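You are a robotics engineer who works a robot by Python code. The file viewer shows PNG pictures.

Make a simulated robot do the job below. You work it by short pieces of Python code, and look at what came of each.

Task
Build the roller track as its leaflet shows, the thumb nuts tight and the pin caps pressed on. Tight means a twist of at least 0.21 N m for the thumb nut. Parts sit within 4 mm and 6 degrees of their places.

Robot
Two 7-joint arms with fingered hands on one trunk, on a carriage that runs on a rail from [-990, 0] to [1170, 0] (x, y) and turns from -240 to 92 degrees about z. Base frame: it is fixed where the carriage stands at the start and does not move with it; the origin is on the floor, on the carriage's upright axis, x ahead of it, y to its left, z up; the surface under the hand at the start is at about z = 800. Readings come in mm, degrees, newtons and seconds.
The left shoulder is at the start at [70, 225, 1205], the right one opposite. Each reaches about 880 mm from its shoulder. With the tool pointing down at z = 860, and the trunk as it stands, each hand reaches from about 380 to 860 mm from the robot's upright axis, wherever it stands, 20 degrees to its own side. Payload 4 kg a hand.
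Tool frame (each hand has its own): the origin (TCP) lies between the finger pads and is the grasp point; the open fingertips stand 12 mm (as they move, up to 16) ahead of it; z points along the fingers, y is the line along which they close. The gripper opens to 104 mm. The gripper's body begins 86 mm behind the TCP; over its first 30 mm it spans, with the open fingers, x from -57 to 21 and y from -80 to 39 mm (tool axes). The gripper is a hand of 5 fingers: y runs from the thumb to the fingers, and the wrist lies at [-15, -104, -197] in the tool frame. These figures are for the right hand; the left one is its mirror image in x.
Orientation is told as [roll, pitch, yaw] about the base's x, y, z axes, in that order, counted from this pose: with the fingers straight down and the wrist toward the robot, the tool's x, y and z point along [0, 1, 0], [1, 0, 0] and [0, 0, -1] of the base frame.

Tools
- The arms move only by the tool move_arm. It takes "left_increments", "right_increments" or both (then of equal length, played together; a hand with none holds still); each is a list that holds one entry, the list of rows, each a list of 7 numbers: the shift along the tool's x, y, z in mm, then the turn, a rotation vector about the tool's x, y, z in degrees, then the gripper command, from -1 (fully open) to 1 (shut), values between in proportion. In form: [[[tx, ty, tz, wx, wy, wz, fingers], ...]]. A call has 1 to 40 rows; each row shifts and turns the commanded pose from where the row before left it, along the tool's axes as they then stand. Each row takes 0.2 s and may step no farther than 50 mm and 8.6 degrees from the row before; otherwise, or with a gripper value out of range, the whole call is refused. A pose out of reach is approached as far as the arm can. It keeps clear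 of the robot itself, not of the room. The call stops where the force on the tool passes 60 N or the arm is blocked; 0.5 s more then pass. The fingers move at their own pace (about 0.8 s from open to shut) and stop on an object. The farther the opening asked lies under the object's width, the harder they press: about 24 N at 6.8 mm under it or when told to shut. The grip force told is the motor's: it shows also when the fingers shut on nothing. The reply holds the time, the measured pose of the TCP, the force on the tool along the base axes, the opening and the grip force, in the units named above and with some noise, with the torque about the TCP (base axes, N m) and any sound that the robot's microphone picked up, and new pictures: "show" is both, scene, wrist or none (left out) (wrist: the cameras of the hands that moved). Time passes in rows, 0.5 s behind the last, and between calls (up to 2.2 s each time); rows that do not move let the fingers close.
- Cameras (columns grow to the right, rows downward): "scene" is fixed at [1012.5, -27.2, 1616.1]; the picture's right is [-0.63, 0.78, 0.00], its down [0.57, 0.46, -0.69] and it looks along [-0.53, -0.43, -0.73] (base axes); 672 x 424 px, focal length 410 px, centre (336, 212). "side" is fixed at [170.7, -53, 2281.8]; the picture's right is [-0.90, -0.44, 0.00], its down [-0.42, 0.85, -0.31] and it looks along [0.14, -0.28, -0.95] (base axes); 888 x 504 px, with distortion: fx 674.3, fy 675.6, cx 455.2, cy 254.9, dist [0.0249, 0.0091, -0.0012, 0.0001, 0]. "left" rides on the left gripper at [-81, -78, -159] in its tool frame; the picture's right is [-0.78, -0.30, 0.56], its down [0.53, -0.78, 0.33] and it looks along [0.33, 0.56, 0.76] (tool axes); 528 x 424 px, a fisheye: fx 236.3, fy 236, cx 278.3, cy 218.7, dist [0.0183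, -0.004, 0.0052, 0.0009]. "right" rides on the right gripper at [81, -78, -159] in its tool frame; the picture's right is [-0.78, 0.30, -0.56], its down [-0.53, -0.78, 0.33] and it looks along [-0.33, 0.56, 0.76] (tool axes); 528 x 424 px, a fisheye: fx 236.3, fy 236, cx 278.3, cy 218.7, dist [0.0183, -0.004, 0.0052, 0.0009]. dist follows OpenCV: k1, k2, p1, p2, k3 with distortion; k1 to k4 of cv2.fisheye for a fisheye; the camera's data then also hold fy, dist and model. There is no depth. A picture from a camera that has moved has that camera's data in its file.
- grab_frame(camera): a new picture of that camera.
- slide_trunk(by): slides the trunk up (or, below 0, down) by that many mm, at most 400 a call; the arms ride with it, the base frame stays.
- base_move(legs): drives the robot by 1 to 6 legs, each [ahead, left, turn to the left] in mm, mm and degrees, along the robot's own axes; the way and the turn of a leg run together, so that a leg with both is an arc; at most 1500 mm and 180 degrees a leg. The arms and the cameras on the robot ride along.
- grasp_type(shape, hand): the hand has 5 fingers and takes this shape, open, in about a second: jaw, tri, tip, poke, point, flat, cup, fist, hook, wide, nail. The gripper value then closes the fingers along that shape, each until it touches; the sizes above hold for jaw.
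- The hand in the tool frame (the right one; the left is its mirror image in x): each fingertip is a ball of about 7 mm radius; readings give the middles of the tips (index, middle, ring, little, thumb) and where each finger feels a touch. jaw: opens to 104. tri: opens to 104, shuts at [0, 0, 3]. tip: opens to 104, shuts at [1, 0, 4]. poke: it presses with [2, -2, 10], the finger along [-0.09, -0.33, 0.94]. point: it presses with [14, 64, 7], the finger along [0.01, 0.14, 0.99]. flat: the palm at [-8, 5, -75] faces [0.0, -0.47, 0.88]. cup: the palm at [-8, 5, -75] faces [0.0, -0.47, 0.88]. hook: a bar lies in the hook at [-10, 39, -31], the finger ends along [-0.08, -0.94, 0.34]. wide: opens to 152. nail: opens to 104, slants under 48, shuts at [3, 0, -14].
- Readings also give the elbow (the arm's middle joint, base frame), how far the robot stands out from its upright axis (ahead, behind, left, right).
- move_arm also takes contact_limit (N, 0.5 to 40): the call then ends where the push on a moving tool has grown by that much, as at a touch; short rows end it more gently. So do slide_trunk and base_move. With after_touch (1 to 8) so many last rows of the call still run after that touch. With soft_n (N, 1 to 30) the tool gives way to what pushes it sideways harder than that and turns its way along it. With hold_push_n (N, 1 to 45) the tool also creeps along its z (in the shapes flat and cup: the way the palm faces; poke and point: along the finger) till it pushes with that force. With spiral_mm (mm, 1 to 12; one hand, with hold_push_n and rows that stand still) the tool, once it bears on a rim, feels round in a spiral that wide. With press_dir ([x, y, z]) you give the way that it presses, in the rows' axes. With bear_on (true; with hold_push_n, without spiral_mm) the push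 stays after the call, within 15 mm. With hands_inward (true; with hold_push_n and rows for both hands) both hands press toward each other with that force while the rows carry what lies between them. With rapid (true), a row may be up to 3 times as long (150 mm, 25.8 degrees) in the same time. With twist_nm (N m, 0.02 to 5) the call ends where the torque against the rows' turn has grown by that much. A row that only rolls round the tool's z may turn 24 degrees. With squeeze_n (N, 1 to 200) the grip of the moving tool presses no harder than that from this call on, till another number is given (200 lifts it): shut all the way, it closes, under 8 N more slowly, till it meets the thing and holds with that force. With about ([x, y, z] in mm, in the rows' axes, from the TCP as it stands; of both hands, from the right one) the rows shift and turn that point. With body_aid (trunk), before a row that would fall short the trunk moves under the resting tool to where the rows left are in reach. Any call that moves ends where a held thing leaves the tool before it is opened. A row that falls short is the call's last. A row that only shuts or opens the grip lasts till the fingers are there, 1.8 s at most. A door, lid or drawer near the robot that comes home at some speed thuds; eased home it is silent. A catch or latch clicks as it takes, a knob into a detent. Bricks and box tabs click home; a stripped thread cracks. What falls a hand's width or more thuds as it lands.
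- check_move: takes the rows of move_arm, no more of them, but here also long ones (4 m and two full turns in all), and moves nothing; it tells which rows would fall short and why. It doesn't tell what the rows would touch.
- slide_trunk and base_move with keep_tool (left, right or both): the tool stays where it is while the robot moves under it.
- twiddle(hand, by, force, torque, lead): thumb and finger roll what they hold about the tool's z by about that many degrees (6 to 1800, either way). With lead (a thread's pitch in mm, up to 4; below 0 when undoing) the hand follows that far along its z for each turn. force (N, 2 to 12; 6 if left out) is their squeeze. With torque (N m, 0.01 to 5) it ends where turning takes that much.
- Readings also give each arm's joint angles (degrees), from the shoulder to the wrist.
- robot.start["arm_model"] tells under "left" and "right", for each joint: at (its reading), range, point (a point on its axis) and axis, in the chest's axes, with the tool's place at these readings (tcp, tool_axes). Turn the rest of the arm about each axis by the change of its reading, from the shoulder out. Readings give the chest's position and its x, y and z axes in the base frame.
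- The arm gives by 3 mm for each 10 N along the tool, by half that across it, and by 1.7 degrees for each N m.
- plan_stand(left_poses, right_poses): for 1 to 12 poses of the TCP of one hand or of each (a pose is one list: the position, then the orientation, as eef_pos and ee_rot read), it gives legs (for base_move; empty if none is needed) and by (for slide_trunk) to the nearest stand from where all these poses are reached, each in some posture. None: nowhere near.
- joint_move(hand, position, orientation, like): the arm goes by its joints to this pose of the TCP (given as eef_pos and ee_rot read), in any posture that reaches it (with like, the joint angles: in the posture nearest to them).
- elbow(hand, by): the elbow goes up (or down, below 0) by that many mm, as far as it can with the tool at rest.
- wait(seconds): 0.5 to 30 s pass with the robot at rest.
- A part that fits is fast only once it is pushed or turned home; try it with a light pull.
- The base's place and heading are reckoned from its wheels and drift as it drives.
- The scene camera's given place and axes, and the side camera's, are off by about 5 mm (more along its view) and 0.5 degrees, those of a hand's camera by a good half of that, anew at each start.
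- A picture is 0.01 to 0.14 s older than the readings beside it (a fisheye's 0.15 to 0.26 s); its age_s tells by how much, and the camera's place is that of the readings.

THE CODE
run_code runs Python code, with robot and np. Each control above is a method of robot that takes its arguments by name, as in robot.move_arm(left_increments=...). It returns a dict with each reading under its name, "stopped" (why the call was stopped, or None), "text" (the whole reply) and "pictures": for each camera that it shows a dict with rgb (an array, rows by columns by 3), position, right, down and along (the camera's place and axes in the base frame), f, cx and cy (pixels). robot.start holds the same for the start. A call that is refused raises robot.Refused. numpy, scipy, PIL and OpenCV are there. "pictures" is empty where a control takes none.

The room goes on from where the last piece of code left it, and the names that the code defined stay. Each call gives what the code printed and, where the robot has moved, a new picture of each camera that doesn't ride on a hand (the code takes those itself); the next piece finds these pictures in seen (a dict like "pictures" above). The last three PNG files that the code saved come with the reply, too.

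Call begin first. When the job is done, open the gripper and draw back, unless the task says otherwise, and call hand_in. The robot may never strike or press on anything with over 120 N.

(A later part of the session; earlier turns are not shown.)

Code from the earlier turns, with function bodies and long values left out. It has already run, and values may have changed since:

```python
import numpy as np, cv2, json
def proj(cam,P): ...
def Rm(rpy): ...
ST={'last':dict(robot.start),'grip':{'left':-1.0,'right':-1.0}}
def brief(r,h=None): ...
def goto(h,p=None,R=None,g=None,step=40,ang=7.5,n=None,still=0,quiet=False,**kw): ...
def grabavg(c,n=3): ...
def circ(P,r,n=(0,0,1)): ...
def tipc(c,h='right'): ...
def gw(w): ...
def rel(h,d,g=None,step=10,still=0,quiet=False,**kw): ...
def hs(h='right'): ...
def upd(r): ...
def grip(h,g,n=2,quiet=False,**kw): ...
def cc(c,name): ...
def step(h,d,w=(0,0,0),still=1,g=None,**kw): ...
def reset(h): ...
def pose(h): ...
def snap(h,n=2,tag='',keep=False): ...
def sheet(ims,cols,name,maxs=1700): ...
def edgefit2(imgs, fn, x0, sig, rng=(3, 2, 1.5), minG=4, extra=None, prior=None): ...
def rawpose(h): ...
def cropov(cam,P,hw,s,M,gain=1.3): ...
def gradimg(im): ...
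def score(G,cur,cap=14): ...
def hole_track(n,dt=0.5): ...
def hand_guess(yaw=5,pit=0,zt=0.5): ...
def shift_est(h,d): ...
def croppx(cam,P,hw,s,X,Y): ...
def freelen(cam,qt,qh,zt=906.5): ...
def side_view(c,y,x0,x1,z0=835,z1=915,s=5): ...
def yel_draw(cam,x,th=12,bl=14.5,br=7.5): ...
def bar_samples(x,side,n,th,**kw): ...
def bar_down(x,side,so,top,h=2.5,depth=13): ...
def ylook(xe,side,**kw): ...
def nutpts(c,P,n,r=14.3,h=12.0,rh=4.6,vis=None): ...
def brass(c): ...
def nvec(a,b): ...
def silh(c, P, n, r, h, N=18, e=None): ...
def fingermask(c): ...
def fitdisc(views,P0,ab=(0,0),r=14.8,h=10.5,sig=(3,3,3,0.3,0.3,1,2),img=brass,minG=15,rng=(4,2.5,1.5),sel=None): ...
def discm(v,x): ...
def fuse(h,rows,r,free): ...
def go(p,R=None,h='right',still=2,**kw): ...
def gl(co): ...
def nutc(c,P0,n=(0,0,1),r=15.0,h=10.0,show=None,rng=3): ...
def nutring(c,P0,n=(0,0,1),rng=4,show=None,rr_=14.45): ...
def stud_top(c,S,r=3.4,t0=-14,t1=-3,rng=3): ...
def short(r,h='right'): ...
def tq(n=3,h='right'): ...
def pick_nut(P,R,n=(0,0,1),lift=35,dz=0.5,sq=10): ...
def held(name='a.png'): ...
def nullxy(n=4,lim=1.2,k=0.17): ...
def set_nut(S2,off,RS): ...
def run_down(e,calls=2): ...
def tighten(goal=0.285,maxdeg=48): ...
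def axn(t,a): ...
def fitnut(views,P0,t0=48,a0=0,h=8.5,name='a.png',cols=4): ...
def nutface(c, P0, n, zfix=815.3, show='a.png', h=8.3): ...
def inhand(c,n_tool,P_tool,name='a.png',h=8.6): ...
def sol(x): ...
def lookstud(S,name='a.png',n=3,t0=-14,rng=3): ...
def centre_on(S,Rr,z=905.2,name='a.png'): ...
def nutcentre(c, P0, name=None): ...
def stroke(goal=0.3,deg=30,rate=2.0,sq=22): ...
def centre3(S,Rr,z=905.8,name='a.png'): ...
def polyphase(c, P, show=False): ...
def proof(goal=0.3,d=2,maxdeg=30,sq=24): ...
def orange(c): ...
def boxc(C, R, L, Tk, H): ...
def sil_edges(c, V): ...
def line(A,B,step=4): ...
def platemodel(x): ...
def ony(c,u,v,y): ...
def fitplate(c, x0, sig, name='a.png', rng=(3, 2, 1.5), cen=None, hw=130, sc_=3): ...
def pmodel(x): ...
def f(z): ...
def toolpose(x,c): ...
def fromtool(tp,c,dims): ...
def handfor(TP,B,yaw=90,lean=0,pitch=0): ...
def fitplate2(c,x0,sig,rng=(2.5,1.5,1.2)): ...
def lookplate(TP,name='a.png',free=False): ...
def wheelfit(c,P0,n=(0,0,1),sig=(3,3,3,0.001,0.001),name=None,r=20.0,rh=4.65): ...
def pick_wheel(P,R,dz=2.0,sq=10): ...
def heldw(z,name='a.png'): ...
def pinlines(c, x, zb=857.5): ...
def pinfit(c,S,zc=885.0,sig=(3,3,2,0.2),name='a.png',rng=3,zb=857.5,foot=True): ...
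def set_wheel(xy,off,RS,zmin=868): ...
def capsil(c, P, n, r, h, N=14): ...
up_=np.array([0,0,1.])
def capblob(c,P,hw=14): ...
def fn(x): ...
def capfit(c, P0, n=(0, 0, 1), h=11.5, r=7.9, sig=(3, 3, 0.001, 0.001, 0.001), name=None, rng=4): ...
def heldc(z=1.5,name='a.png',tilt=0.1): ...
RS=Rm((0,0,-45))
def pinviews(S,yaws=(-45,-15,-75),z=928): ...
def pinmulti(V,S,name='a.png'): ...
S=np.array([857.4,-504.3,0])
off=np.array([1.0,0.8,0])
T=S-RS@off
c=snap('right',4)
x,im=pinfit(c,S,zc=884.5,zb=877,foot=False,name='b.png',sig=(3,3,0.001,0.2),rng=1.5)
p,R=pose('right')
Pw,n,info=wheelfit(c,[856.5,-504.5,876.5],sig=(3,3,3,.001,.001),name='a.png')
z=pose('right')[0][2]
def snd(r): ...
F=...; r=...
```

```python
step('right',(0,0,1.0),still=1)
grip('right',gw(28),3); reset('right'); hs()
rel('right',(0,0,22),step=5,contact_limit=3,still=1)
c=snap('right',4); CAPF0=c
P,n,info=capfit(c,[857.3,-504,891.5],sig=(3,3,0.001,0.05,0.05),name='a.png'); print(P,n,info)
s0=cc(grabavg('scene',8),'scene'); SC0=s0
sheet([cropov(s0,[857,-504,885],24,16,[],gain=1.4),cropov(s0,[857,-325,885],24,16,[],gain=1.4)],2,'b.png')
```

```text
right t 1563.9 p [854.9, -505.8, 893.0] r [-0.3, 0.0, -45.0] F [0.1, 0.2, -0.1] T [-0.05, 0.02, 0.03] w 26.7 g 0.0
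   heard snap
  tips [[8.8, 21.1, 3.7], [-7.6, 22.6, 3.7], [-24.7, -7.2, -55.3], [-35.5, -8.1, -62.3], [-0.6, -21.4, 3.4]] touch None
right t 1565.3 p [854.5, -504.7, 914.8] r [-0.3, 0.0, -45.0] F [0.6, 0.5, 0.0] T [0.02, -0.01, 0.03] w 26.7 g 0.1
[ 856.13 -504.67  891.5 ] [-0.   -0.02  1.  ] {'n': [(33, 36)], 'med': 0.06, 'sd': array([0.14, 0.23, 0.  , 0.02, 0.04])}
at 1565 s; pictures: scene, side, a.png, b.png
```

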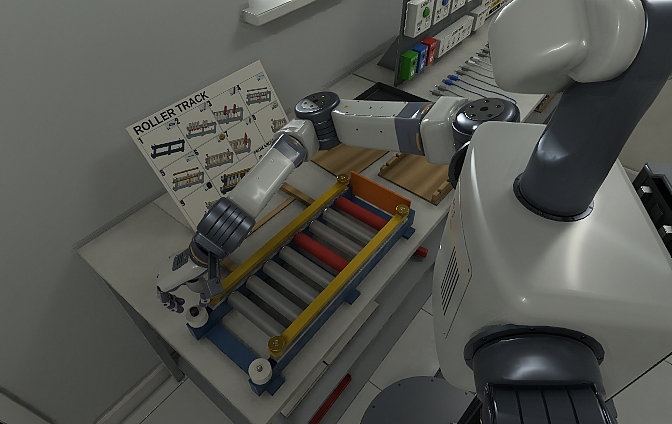

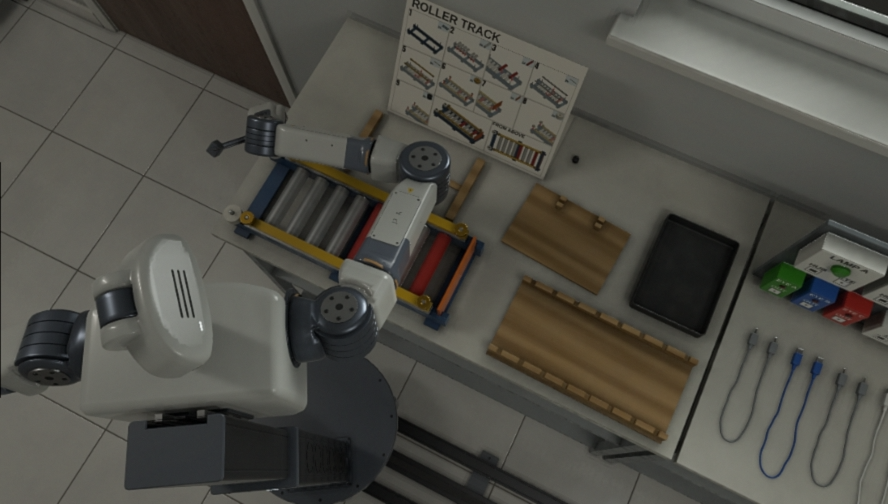

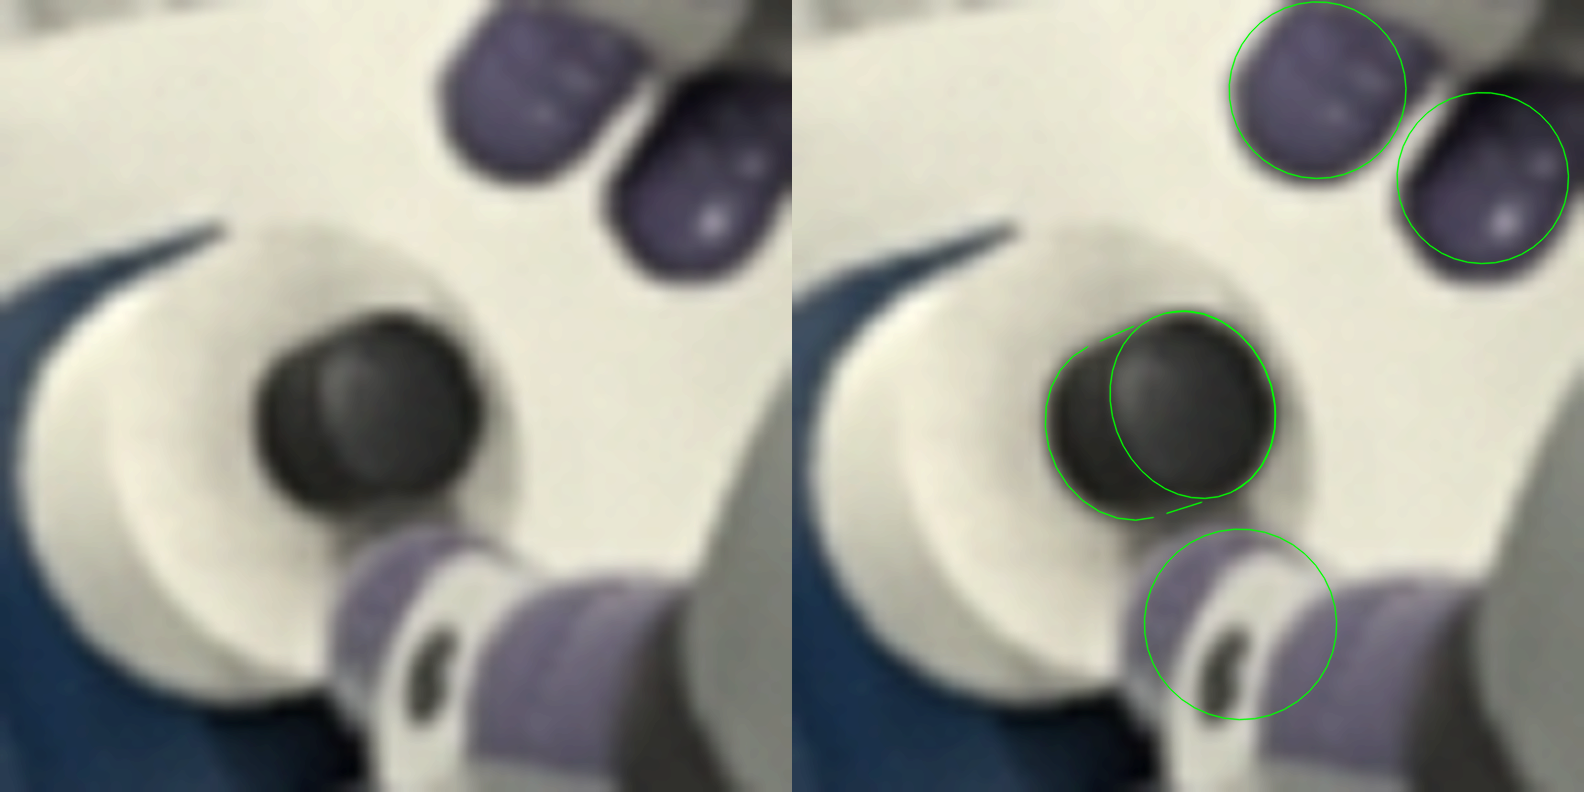

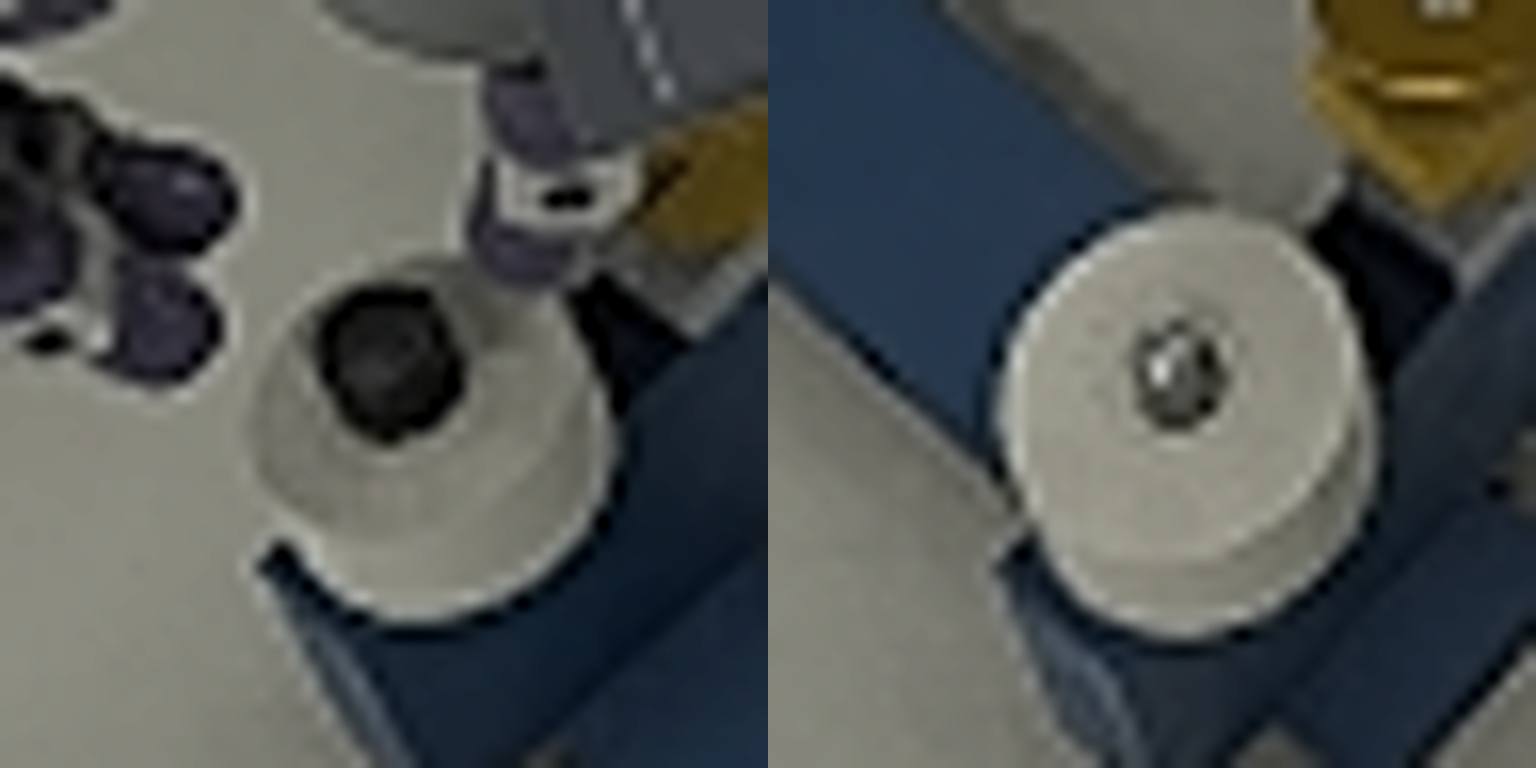

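```python
print({k:v for k,v in ST['last'].items() if 'heard' in k or 'sound' in k})
HEARD=[]
def upd(r):
    for k in [k for k in ST['last'] if k.endswith('_touch')]:
        if k[:-6]+'_eef_pos' in r: ST['last'].pop(k)
    for k,v in r.items():
        if k!='pictures': ST['last'][k]=v
        if 'heard' in k or 'sound' in k: HEARD.append((r.get('time_s'),v)); print('   >>> heard',v,'at',r.get('time_s'))
    return r
rel('right',(0,0,35),step=10,still=1,quiet=True)
upd(robot.grasp_type(shape='poke',hand='right')); reset('right'); ST['grip']['right']=-1
hs(); brief(ST['last'],'right')
c=snap('right',3); sheet([cropov(c,pose('right')[0],90,8,tipc(c),gain=1.6)],1,'a.png')
```

```text
{'heard': 'snap'}
  tips [[2.1, 2.8, 4.8], [-8.8, -2.8, -41.9], [-25.3, -6.7, -49.5], [-37.9, -8.1, -56.0], [11.5, 1.2, -36.9]] touch None
right t 1568.2 p [854.9, -504.9, 949.9] r [-0.3, 0.0, -45.0] F [0.6, -0.3, 0.4] T [0.01, 0.0, 0.0] w 0.0 g 0.1
   heard snap
at 1568 s; pictures: scene, side, a.png
```

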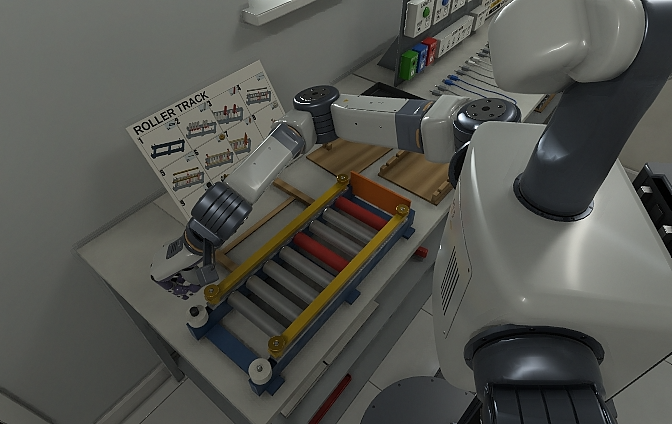

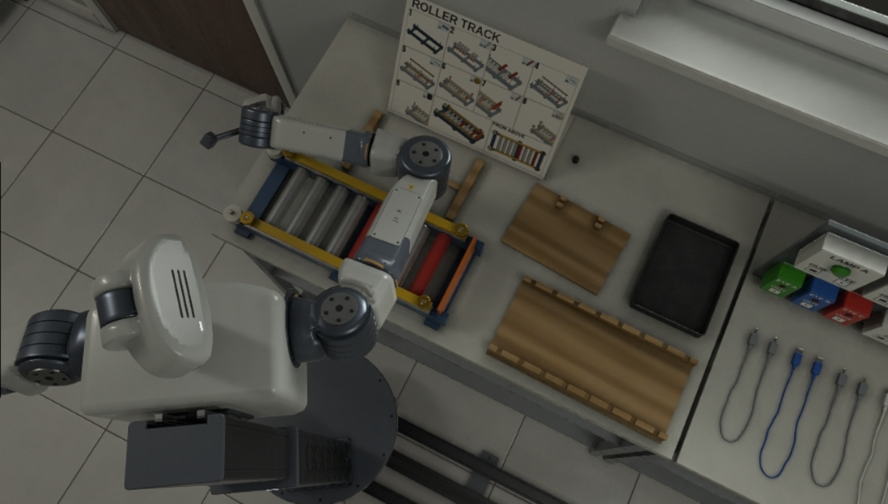

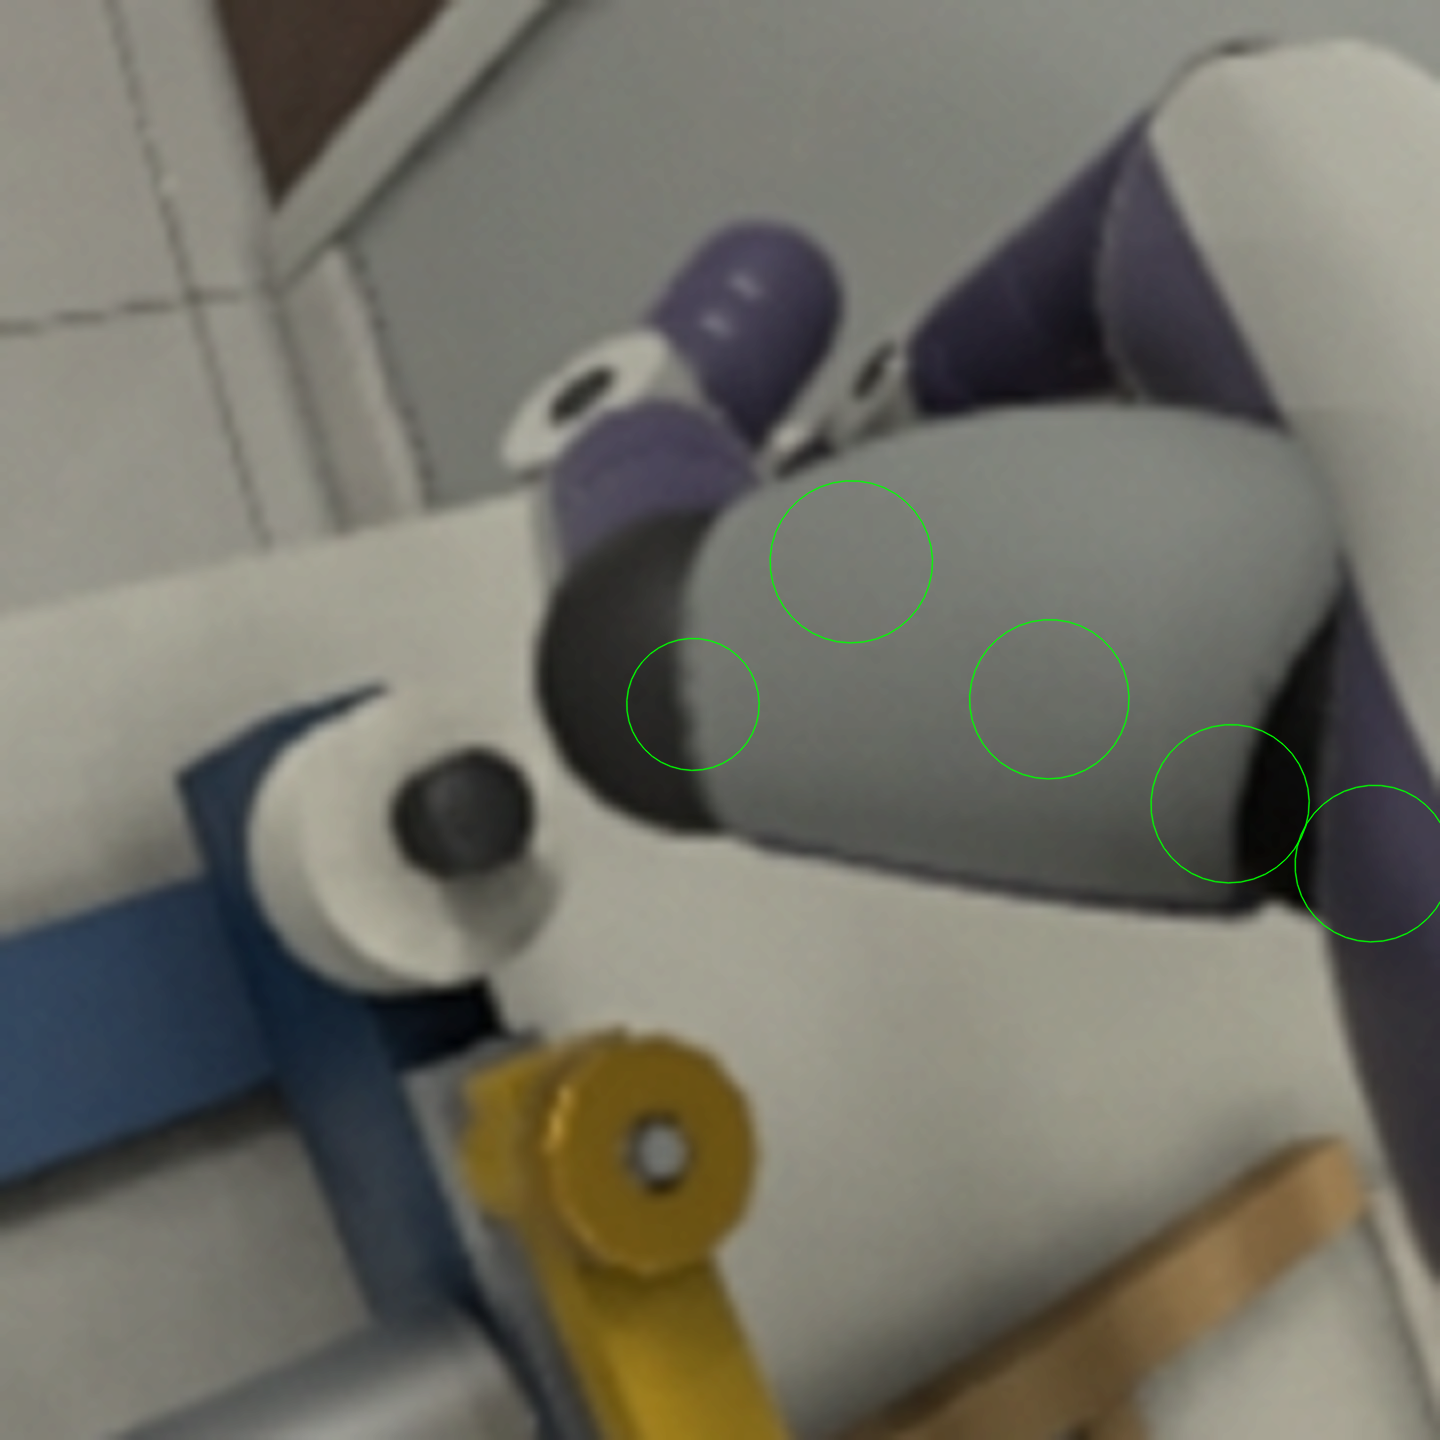

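```python
ST['last'].pop('heard',None)
def presscap(S,fmax=25,R=None):
    R=RS if R is None else R
    tp=[]
    for i in range(4):
        r=upd(robot.wait(seconds=0.5)); tp.append(r[[k for k in r if k.startswith('right') and 'tip' in k][0]][0])
    tp=np.mean(tp,0); print('tip',tp)
    T=np.array([S[0],S[1],0])-R@np.array([tp[0],tp[1]-0.5,0])
    go((T[0],T[1],915),R,step=10)
    r=goto('right',(T[0],T[1],897),R,step=1.2,contact_limit=2,quiet=True); F,Tq=tq(1); print('touch',r.get('stopped') is not None,pose('right')[0],F); hs()
    if not r.get('stopped'): return
    for i in range(20):
        d=np.array([*np.clip(F[:2]*0.08,-0.4,0.4)*(np.hypot(*F[:2])>2),-1.2])
        r=step('right',d,still=2); F,Tq=tq(1); print(rawpose('right')[0],F.round(1),ST['last'].get('right_touch'))
        if F[2]>fmax or np.hypot(*F[:2])>9: break
    hs()
print([k for k in ST['last'] if 'tip' in k])
presscap((856.5,-504.4),fmax=24)
```

```text
['left_fingertips', 'right_fingertips']
tip [2.4 0.2 2.5]
touch True [ 854.39 -505.63  907.53] [-0.37  0.21  1.69]
  tips [[2.2, -0.1, 2.3], [-7.3, -3.2, -46.9], [-24.4, -7.7, -55.2], [-37.0, -8.7, -61.9], [6.1, -3.0, -40.9]] touch [[5.2, 4.0, 10.2], None, None, None, None]
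[ 854.59 -505.33  907.63] [ 0.3 -0.2  2.6] [[5.1, 3.8, 11.1], None, None, None, None]
[ 855.49 -507.33  907.23] [-0.2 -1.1  6.2] [[4.6, 4.6, 10.9], None, None, None, None]
  !! OFF by [ 1.1 -2.1  2.7] [ 0.3  0.  -0.1] F [-0.3, -0.6, 6.3] t 1577.6
[ 855.79 -507.73  906.83] [-0.2 -1.2  6.6] [[5.1, 3.0, 10.0], None, None, None, None]
  !! OFF by [ 1.3 -2.1  3.8] [ 0.1  0.  -0.1] F [-0.6, -1.2, 9.0] t 1579.3
[ 855.69 -507.43  906.93] [-1.1 -0.8  9.5] [[5.2, 3.1, 11.2], None, None, None, None]
[ 855.39 -507.13  907.03] [-1.6 -0.7 11.8] [[4.3, 4.2, 10.8], None, None, None, None]
[ 855.79 -507.53  906.93] [-1.4 -1.1 13.3] [[5.3, 2.8, 10.5], None, None, None, None]
[ 857.19 -507.93  907.73] [-1.8 -0.5 15. ] [[4.9, 3.3, 10.6], None, None, None, None]
  !! OFF by [0.9 0.3 5.4] [-0.1 -0.3  0. ] F [-2.2, -1.3, 17.1] t 1584.9
[ 856.99 -507.43  908.13] [-2.3 -0.8 17.7] [[5.3, 3.3, 11.1], None, None, None, None]
[ 856.59 -508.13  905.83] [ 0.7 -3.8 16.6] [[5.6, 1.5, 10.1], None, None, None, None]
[ 859.19 -507.63  905.23] [ 3.6 -5.7 15.2] [[6.9, -6.6, 8.4], None, None, None, None]
  !! OFF by [-1.7  2.1 -6.4] [0.5 0.5 0.1] F [-1.5, 1.4, 5.4] t 1589.8
[ 855.09 -505.83  897.73] [-2.6  1.7  6.5] [[4.1, -7.3, 1.6], None, None, None, None]
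  !! OFF by [-1.2  3.7  1.3] [-0.   0.   0.1] F [-7.3, 6.7, 12.5] t 1591.5
[ 851.99 -501.13  897.93] [-7.7  7.  10.8] [[3.6, -2.5, 3.3], None, None, None, None]
  tips [[4.1, -8.2, 0.1], [-7.3, -3.2, -46.9], [-24.4, -7.7, -55.2], [-37.0, -8.7, -61.9], [6.3, -5.4, -40.1]] touch [[3.6, -2.5, 3.3], None, None, None, None]
at 1592 s; pictures: scene, side
```

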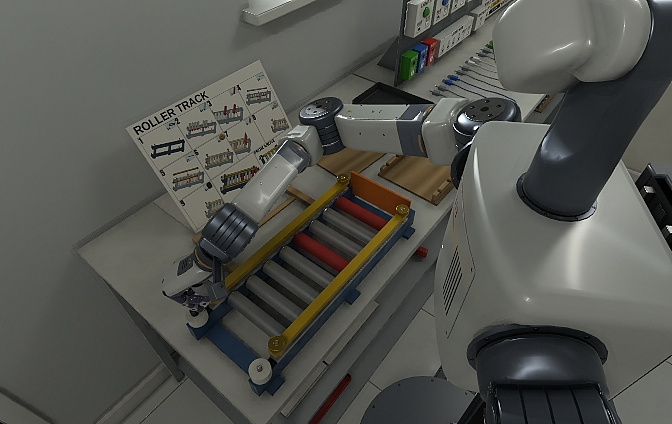

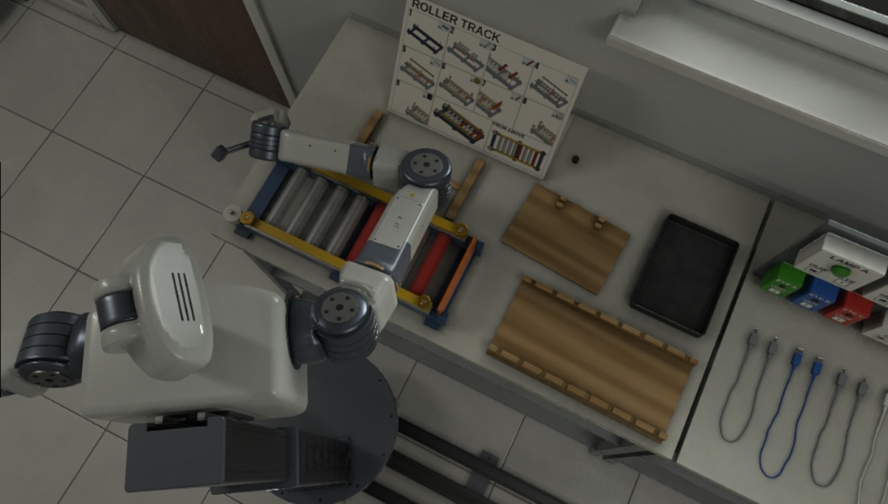

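```python
step('right',(-1.5,1.5,4),still=1); reset('right')
rel('right',(0,0,30),step=6,still=1); reset('right'); hs()
upd(robot.grasp_type(shape='tri',hand='right')); reset('right'); ST['grip']['right']=-1
grip('right',gw(50),3,quiet=True)
V=[]
for yw in(-15,-70,-45):
    Rr=Rm((0,0,yw)); go(np.array([857,-504,925.]),Rr,step=12); upd(robot.wait(seconds=0.5)); V.append(snap('right',4))
sheet([cropov(c,[857,-504,884],34,8,[],gain=1.8) for c in V]+[cropov(CAPF0,[857,-504,884],34,8,[],gain=1.8)],2,'a.png')
s1=cc(grabavg('scene',8),'scene')
sheet([cropov(s,[857,-504,885],24,16,[],gain=1.4) for s in(SC0,s1)],2,'b.png')
```

```text
!! OFF by [ 1.  -6.9 -2.2] [-0.1 -0.   0. ] F [0.5, -0.2, 0.4] t 1594.6
right t 1594.6 p [852.0, -506.5, 927.6] r [0.3, 0.3, -44.9] F [0.5, -0.2, 0.4] T [0.02, -0.01, 0.0] w 0.0 g 0.0
  tips [[2.0, 1.6, 2.3], [-7.3, -3.2, -46.9], [-24.4, -7.7, -55.2], [-37.0, -8.7, -61.9], [6.4, -3.6, -41.5]] touch None
at 1604 s; pictures: scene, side, a.png, b.png
```

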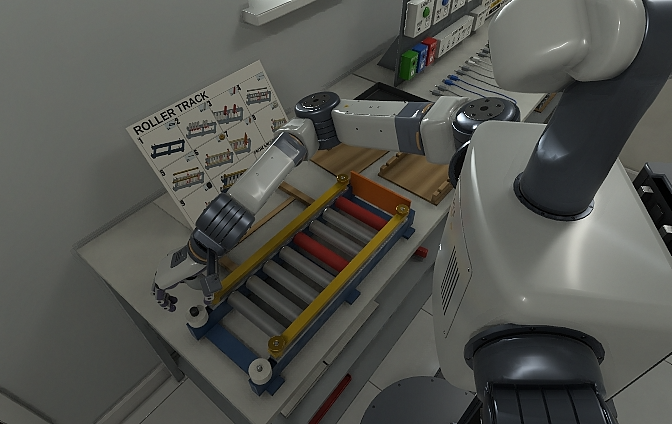

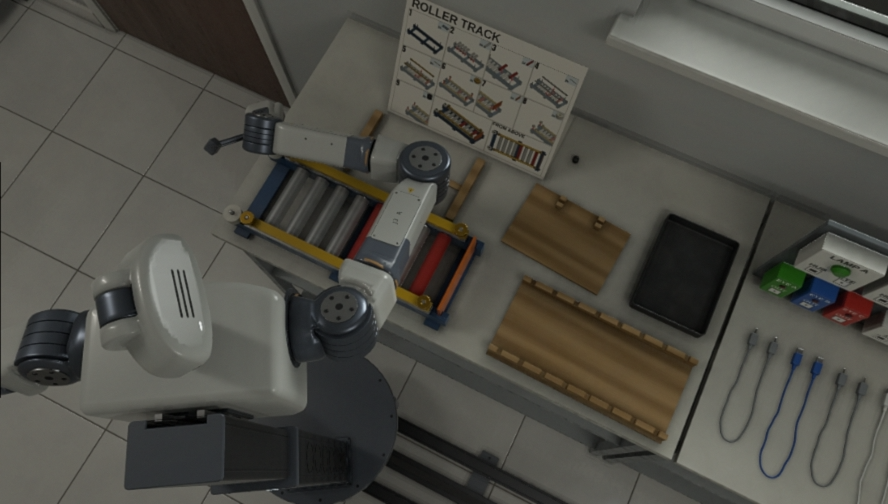

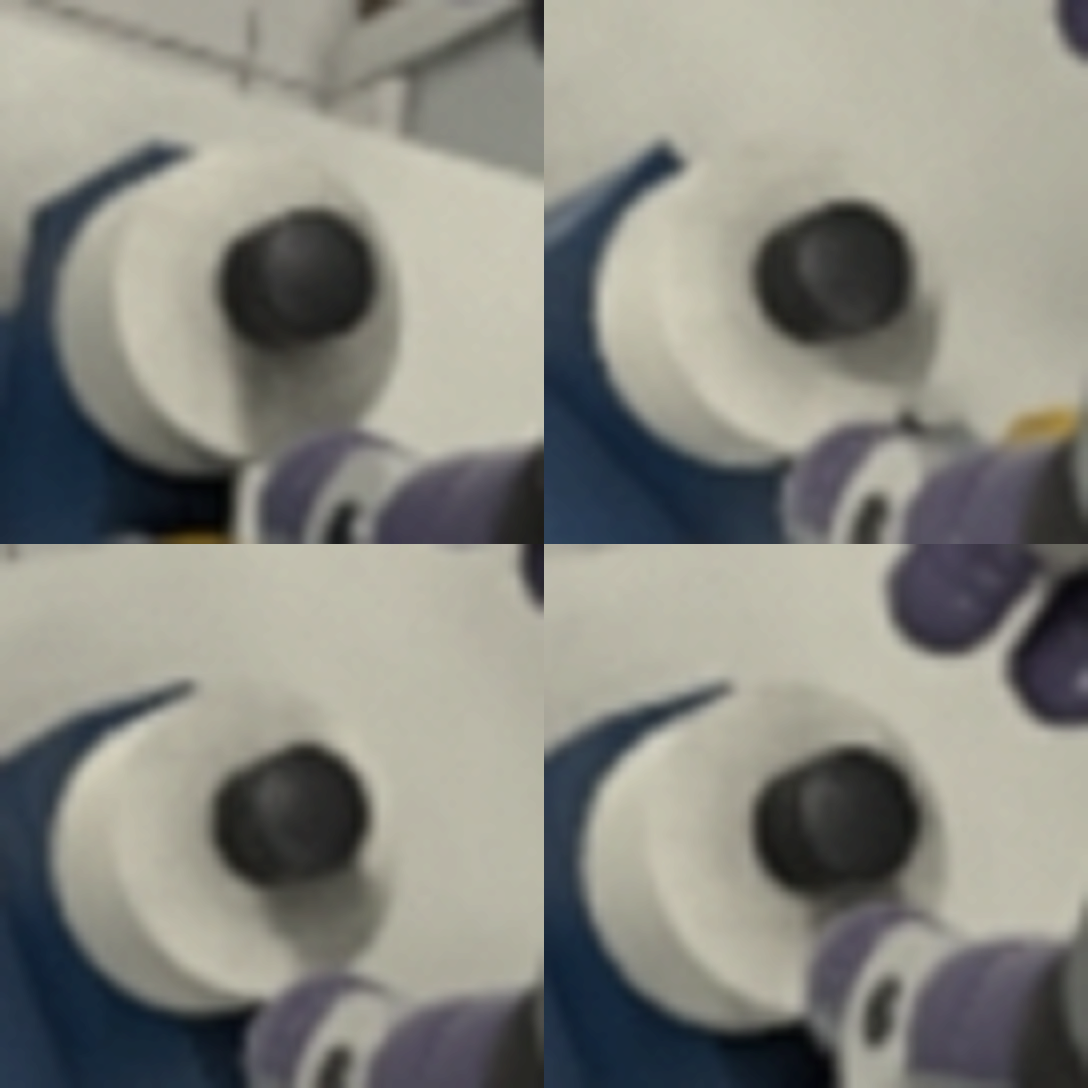

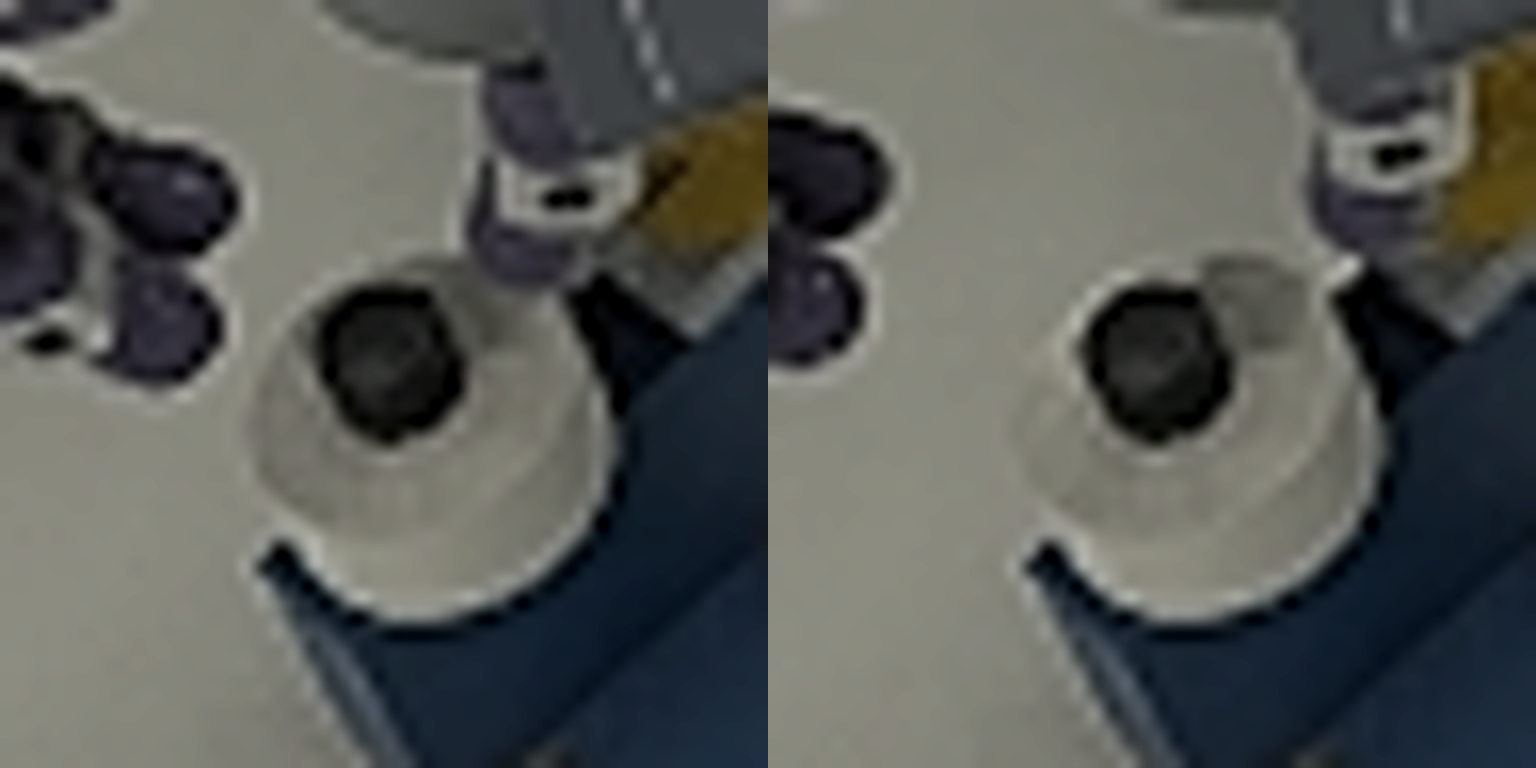

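```python
def capgap(V,S,name='b.png'):
    # joint fit: per-view xy shift, wheel top z=877 fixed, cap top z free, cap offset free (small)
    n=len(V)
    def mod(x):
        out=[]
        for i,c in enumerate(V):
            W=np.array([x[4+2*i],x[5+2*i],877.]); C=W+[x[1],x[2],0]; C[2]=x[0]
            out.append(capsil(c,C,up_,7.9,11.3)+[circ(W,20,up_)[:-1],silh(c,W,up_,20,x[3])[1]])
        return out
    fn=lambda x:[(i,proj(V[i],k)) for i,M in enumerate(mod(x)) for k in M]
    x0=[891.5,0,0,19.5]
    for c in V:
        P,_,_=capfit(c,[S[0],S[1],891.5],h=11.3); x0+=[P[0],P[1]]
    x,info=edgefit2([c['rgb'] for c in V],fn,x0,[4,0.4,0.4,1]+[3]*(2*n),rng=(2.5,1.5,1.2),minG=5)
    print('cap rim top z',x[0],'bottom',x[0]-11.3,x[1:],info['med'],info['sd'][0])
    sheet([cropov(c,[S[0],S[1],880],34,8,M,gain=1.8) for c,M in zip(V,mod(x))],n,name)
    return x
x=capgap(V,(857,-504))
```

```text
cap rim top z 891.9713056021412 bottom 880.6713056021413 [   0.91    0.18   20.65  855.59 -505.81  855.43 -504.32  855.78 -505.18] 0.1 0.3117596861432966
at 1604 s; pictures: b.png
```

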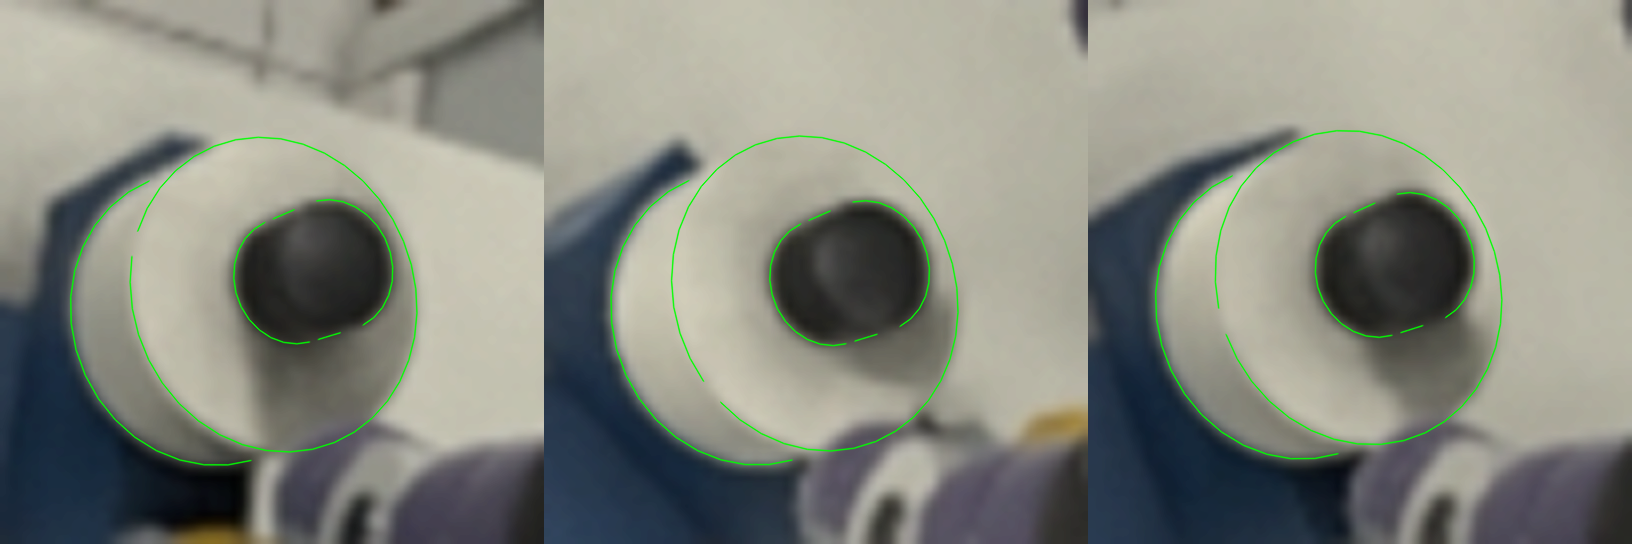

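```python
def regripcap(S,z=893.0,sq=8):
    grip('right',gw(30),3,quiet=True)
    T=np.array([S[0],S[1],0])-RS@np.array([0.5,0.6,0])
    go((T[0],T[1],910),RS,step=8)
    r=goto('right',(T[0],T[1],z),RS,step=3,contact_limit=3,still=1,quiet=True); print(r.get('stopped'))
    c=snap('right',4); P,n,info=capfit(c,[S[0],S[1],891.8],name='a.png'); p,R=pose('right'); e=R.T@(P-p); print(P,'in tool',e)
    step('right',R@np.array([e[0]-0.5,e[1]-0.6,0]),still=1)
    grip('right',1,3,squeeze_n=sq); hs(); print(tq(2)[0])
def pulltest(fmax=3.5,n=8):
    for i in range(n):
        step('right',(0,0,0.7),still=2); F,Tq=tq(2); print(rawpose('right')[0],F.round(1),ST['last']['right_width'])
        if F[2]<-fmax: break
regripcap((856.5,-505))
pulltest()
c=snap('right',4); P,n,info=capfit(c,[856.5,-505,891.8],name='b.png'); print(P,pose('right')[0])
```

```text
None
[ 857.11 -504.58  891.8 ] in tool [1.41 0.91 1.02]
right t 1610.3 p [856.5, -505.1, 894.2] r [0.1, 0.0, -45.0] F [-0.5, 0.2, 0.8] T [0.0, 0.0, -0.03] w 7.4 g 5.9
  tips [[9.4, 11.0, 4.2], [-9.1, 8.9, 4.8], [-25.2, -6.7, -62.1], [-35.9, -7.1, -67.1], [-0.5, -12.8, 3.3]] touch [[6.1, 5.4, 4.4], [-4.5, 6.0, 4.0], None, None, [1.8, -8.0, 2.8]]
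[-0.26 -0.31  0.04]
[ 856.69 -504.73  893.93] [-0.  -0.1 -0.1] 8.7
[ 857.79 -504.23  894.23] [-0.7 -1.1 -1.1] 7.4
[ 857.49 -504.33  894.53] [-1.   0.6 -2.5] 7.6
[ 856.49 -504.03  894.93] [-0.8  0.5 -3.1] 8.5
[ 856.69 -503.93  895.53] [-2.3  0.  -5.1] 7.1
[ 858.41 -505.78  891.8 ] [ 856.7  -504.43  896.22]
at 1621 s; pictures: scene, side, a.png, b.png
```

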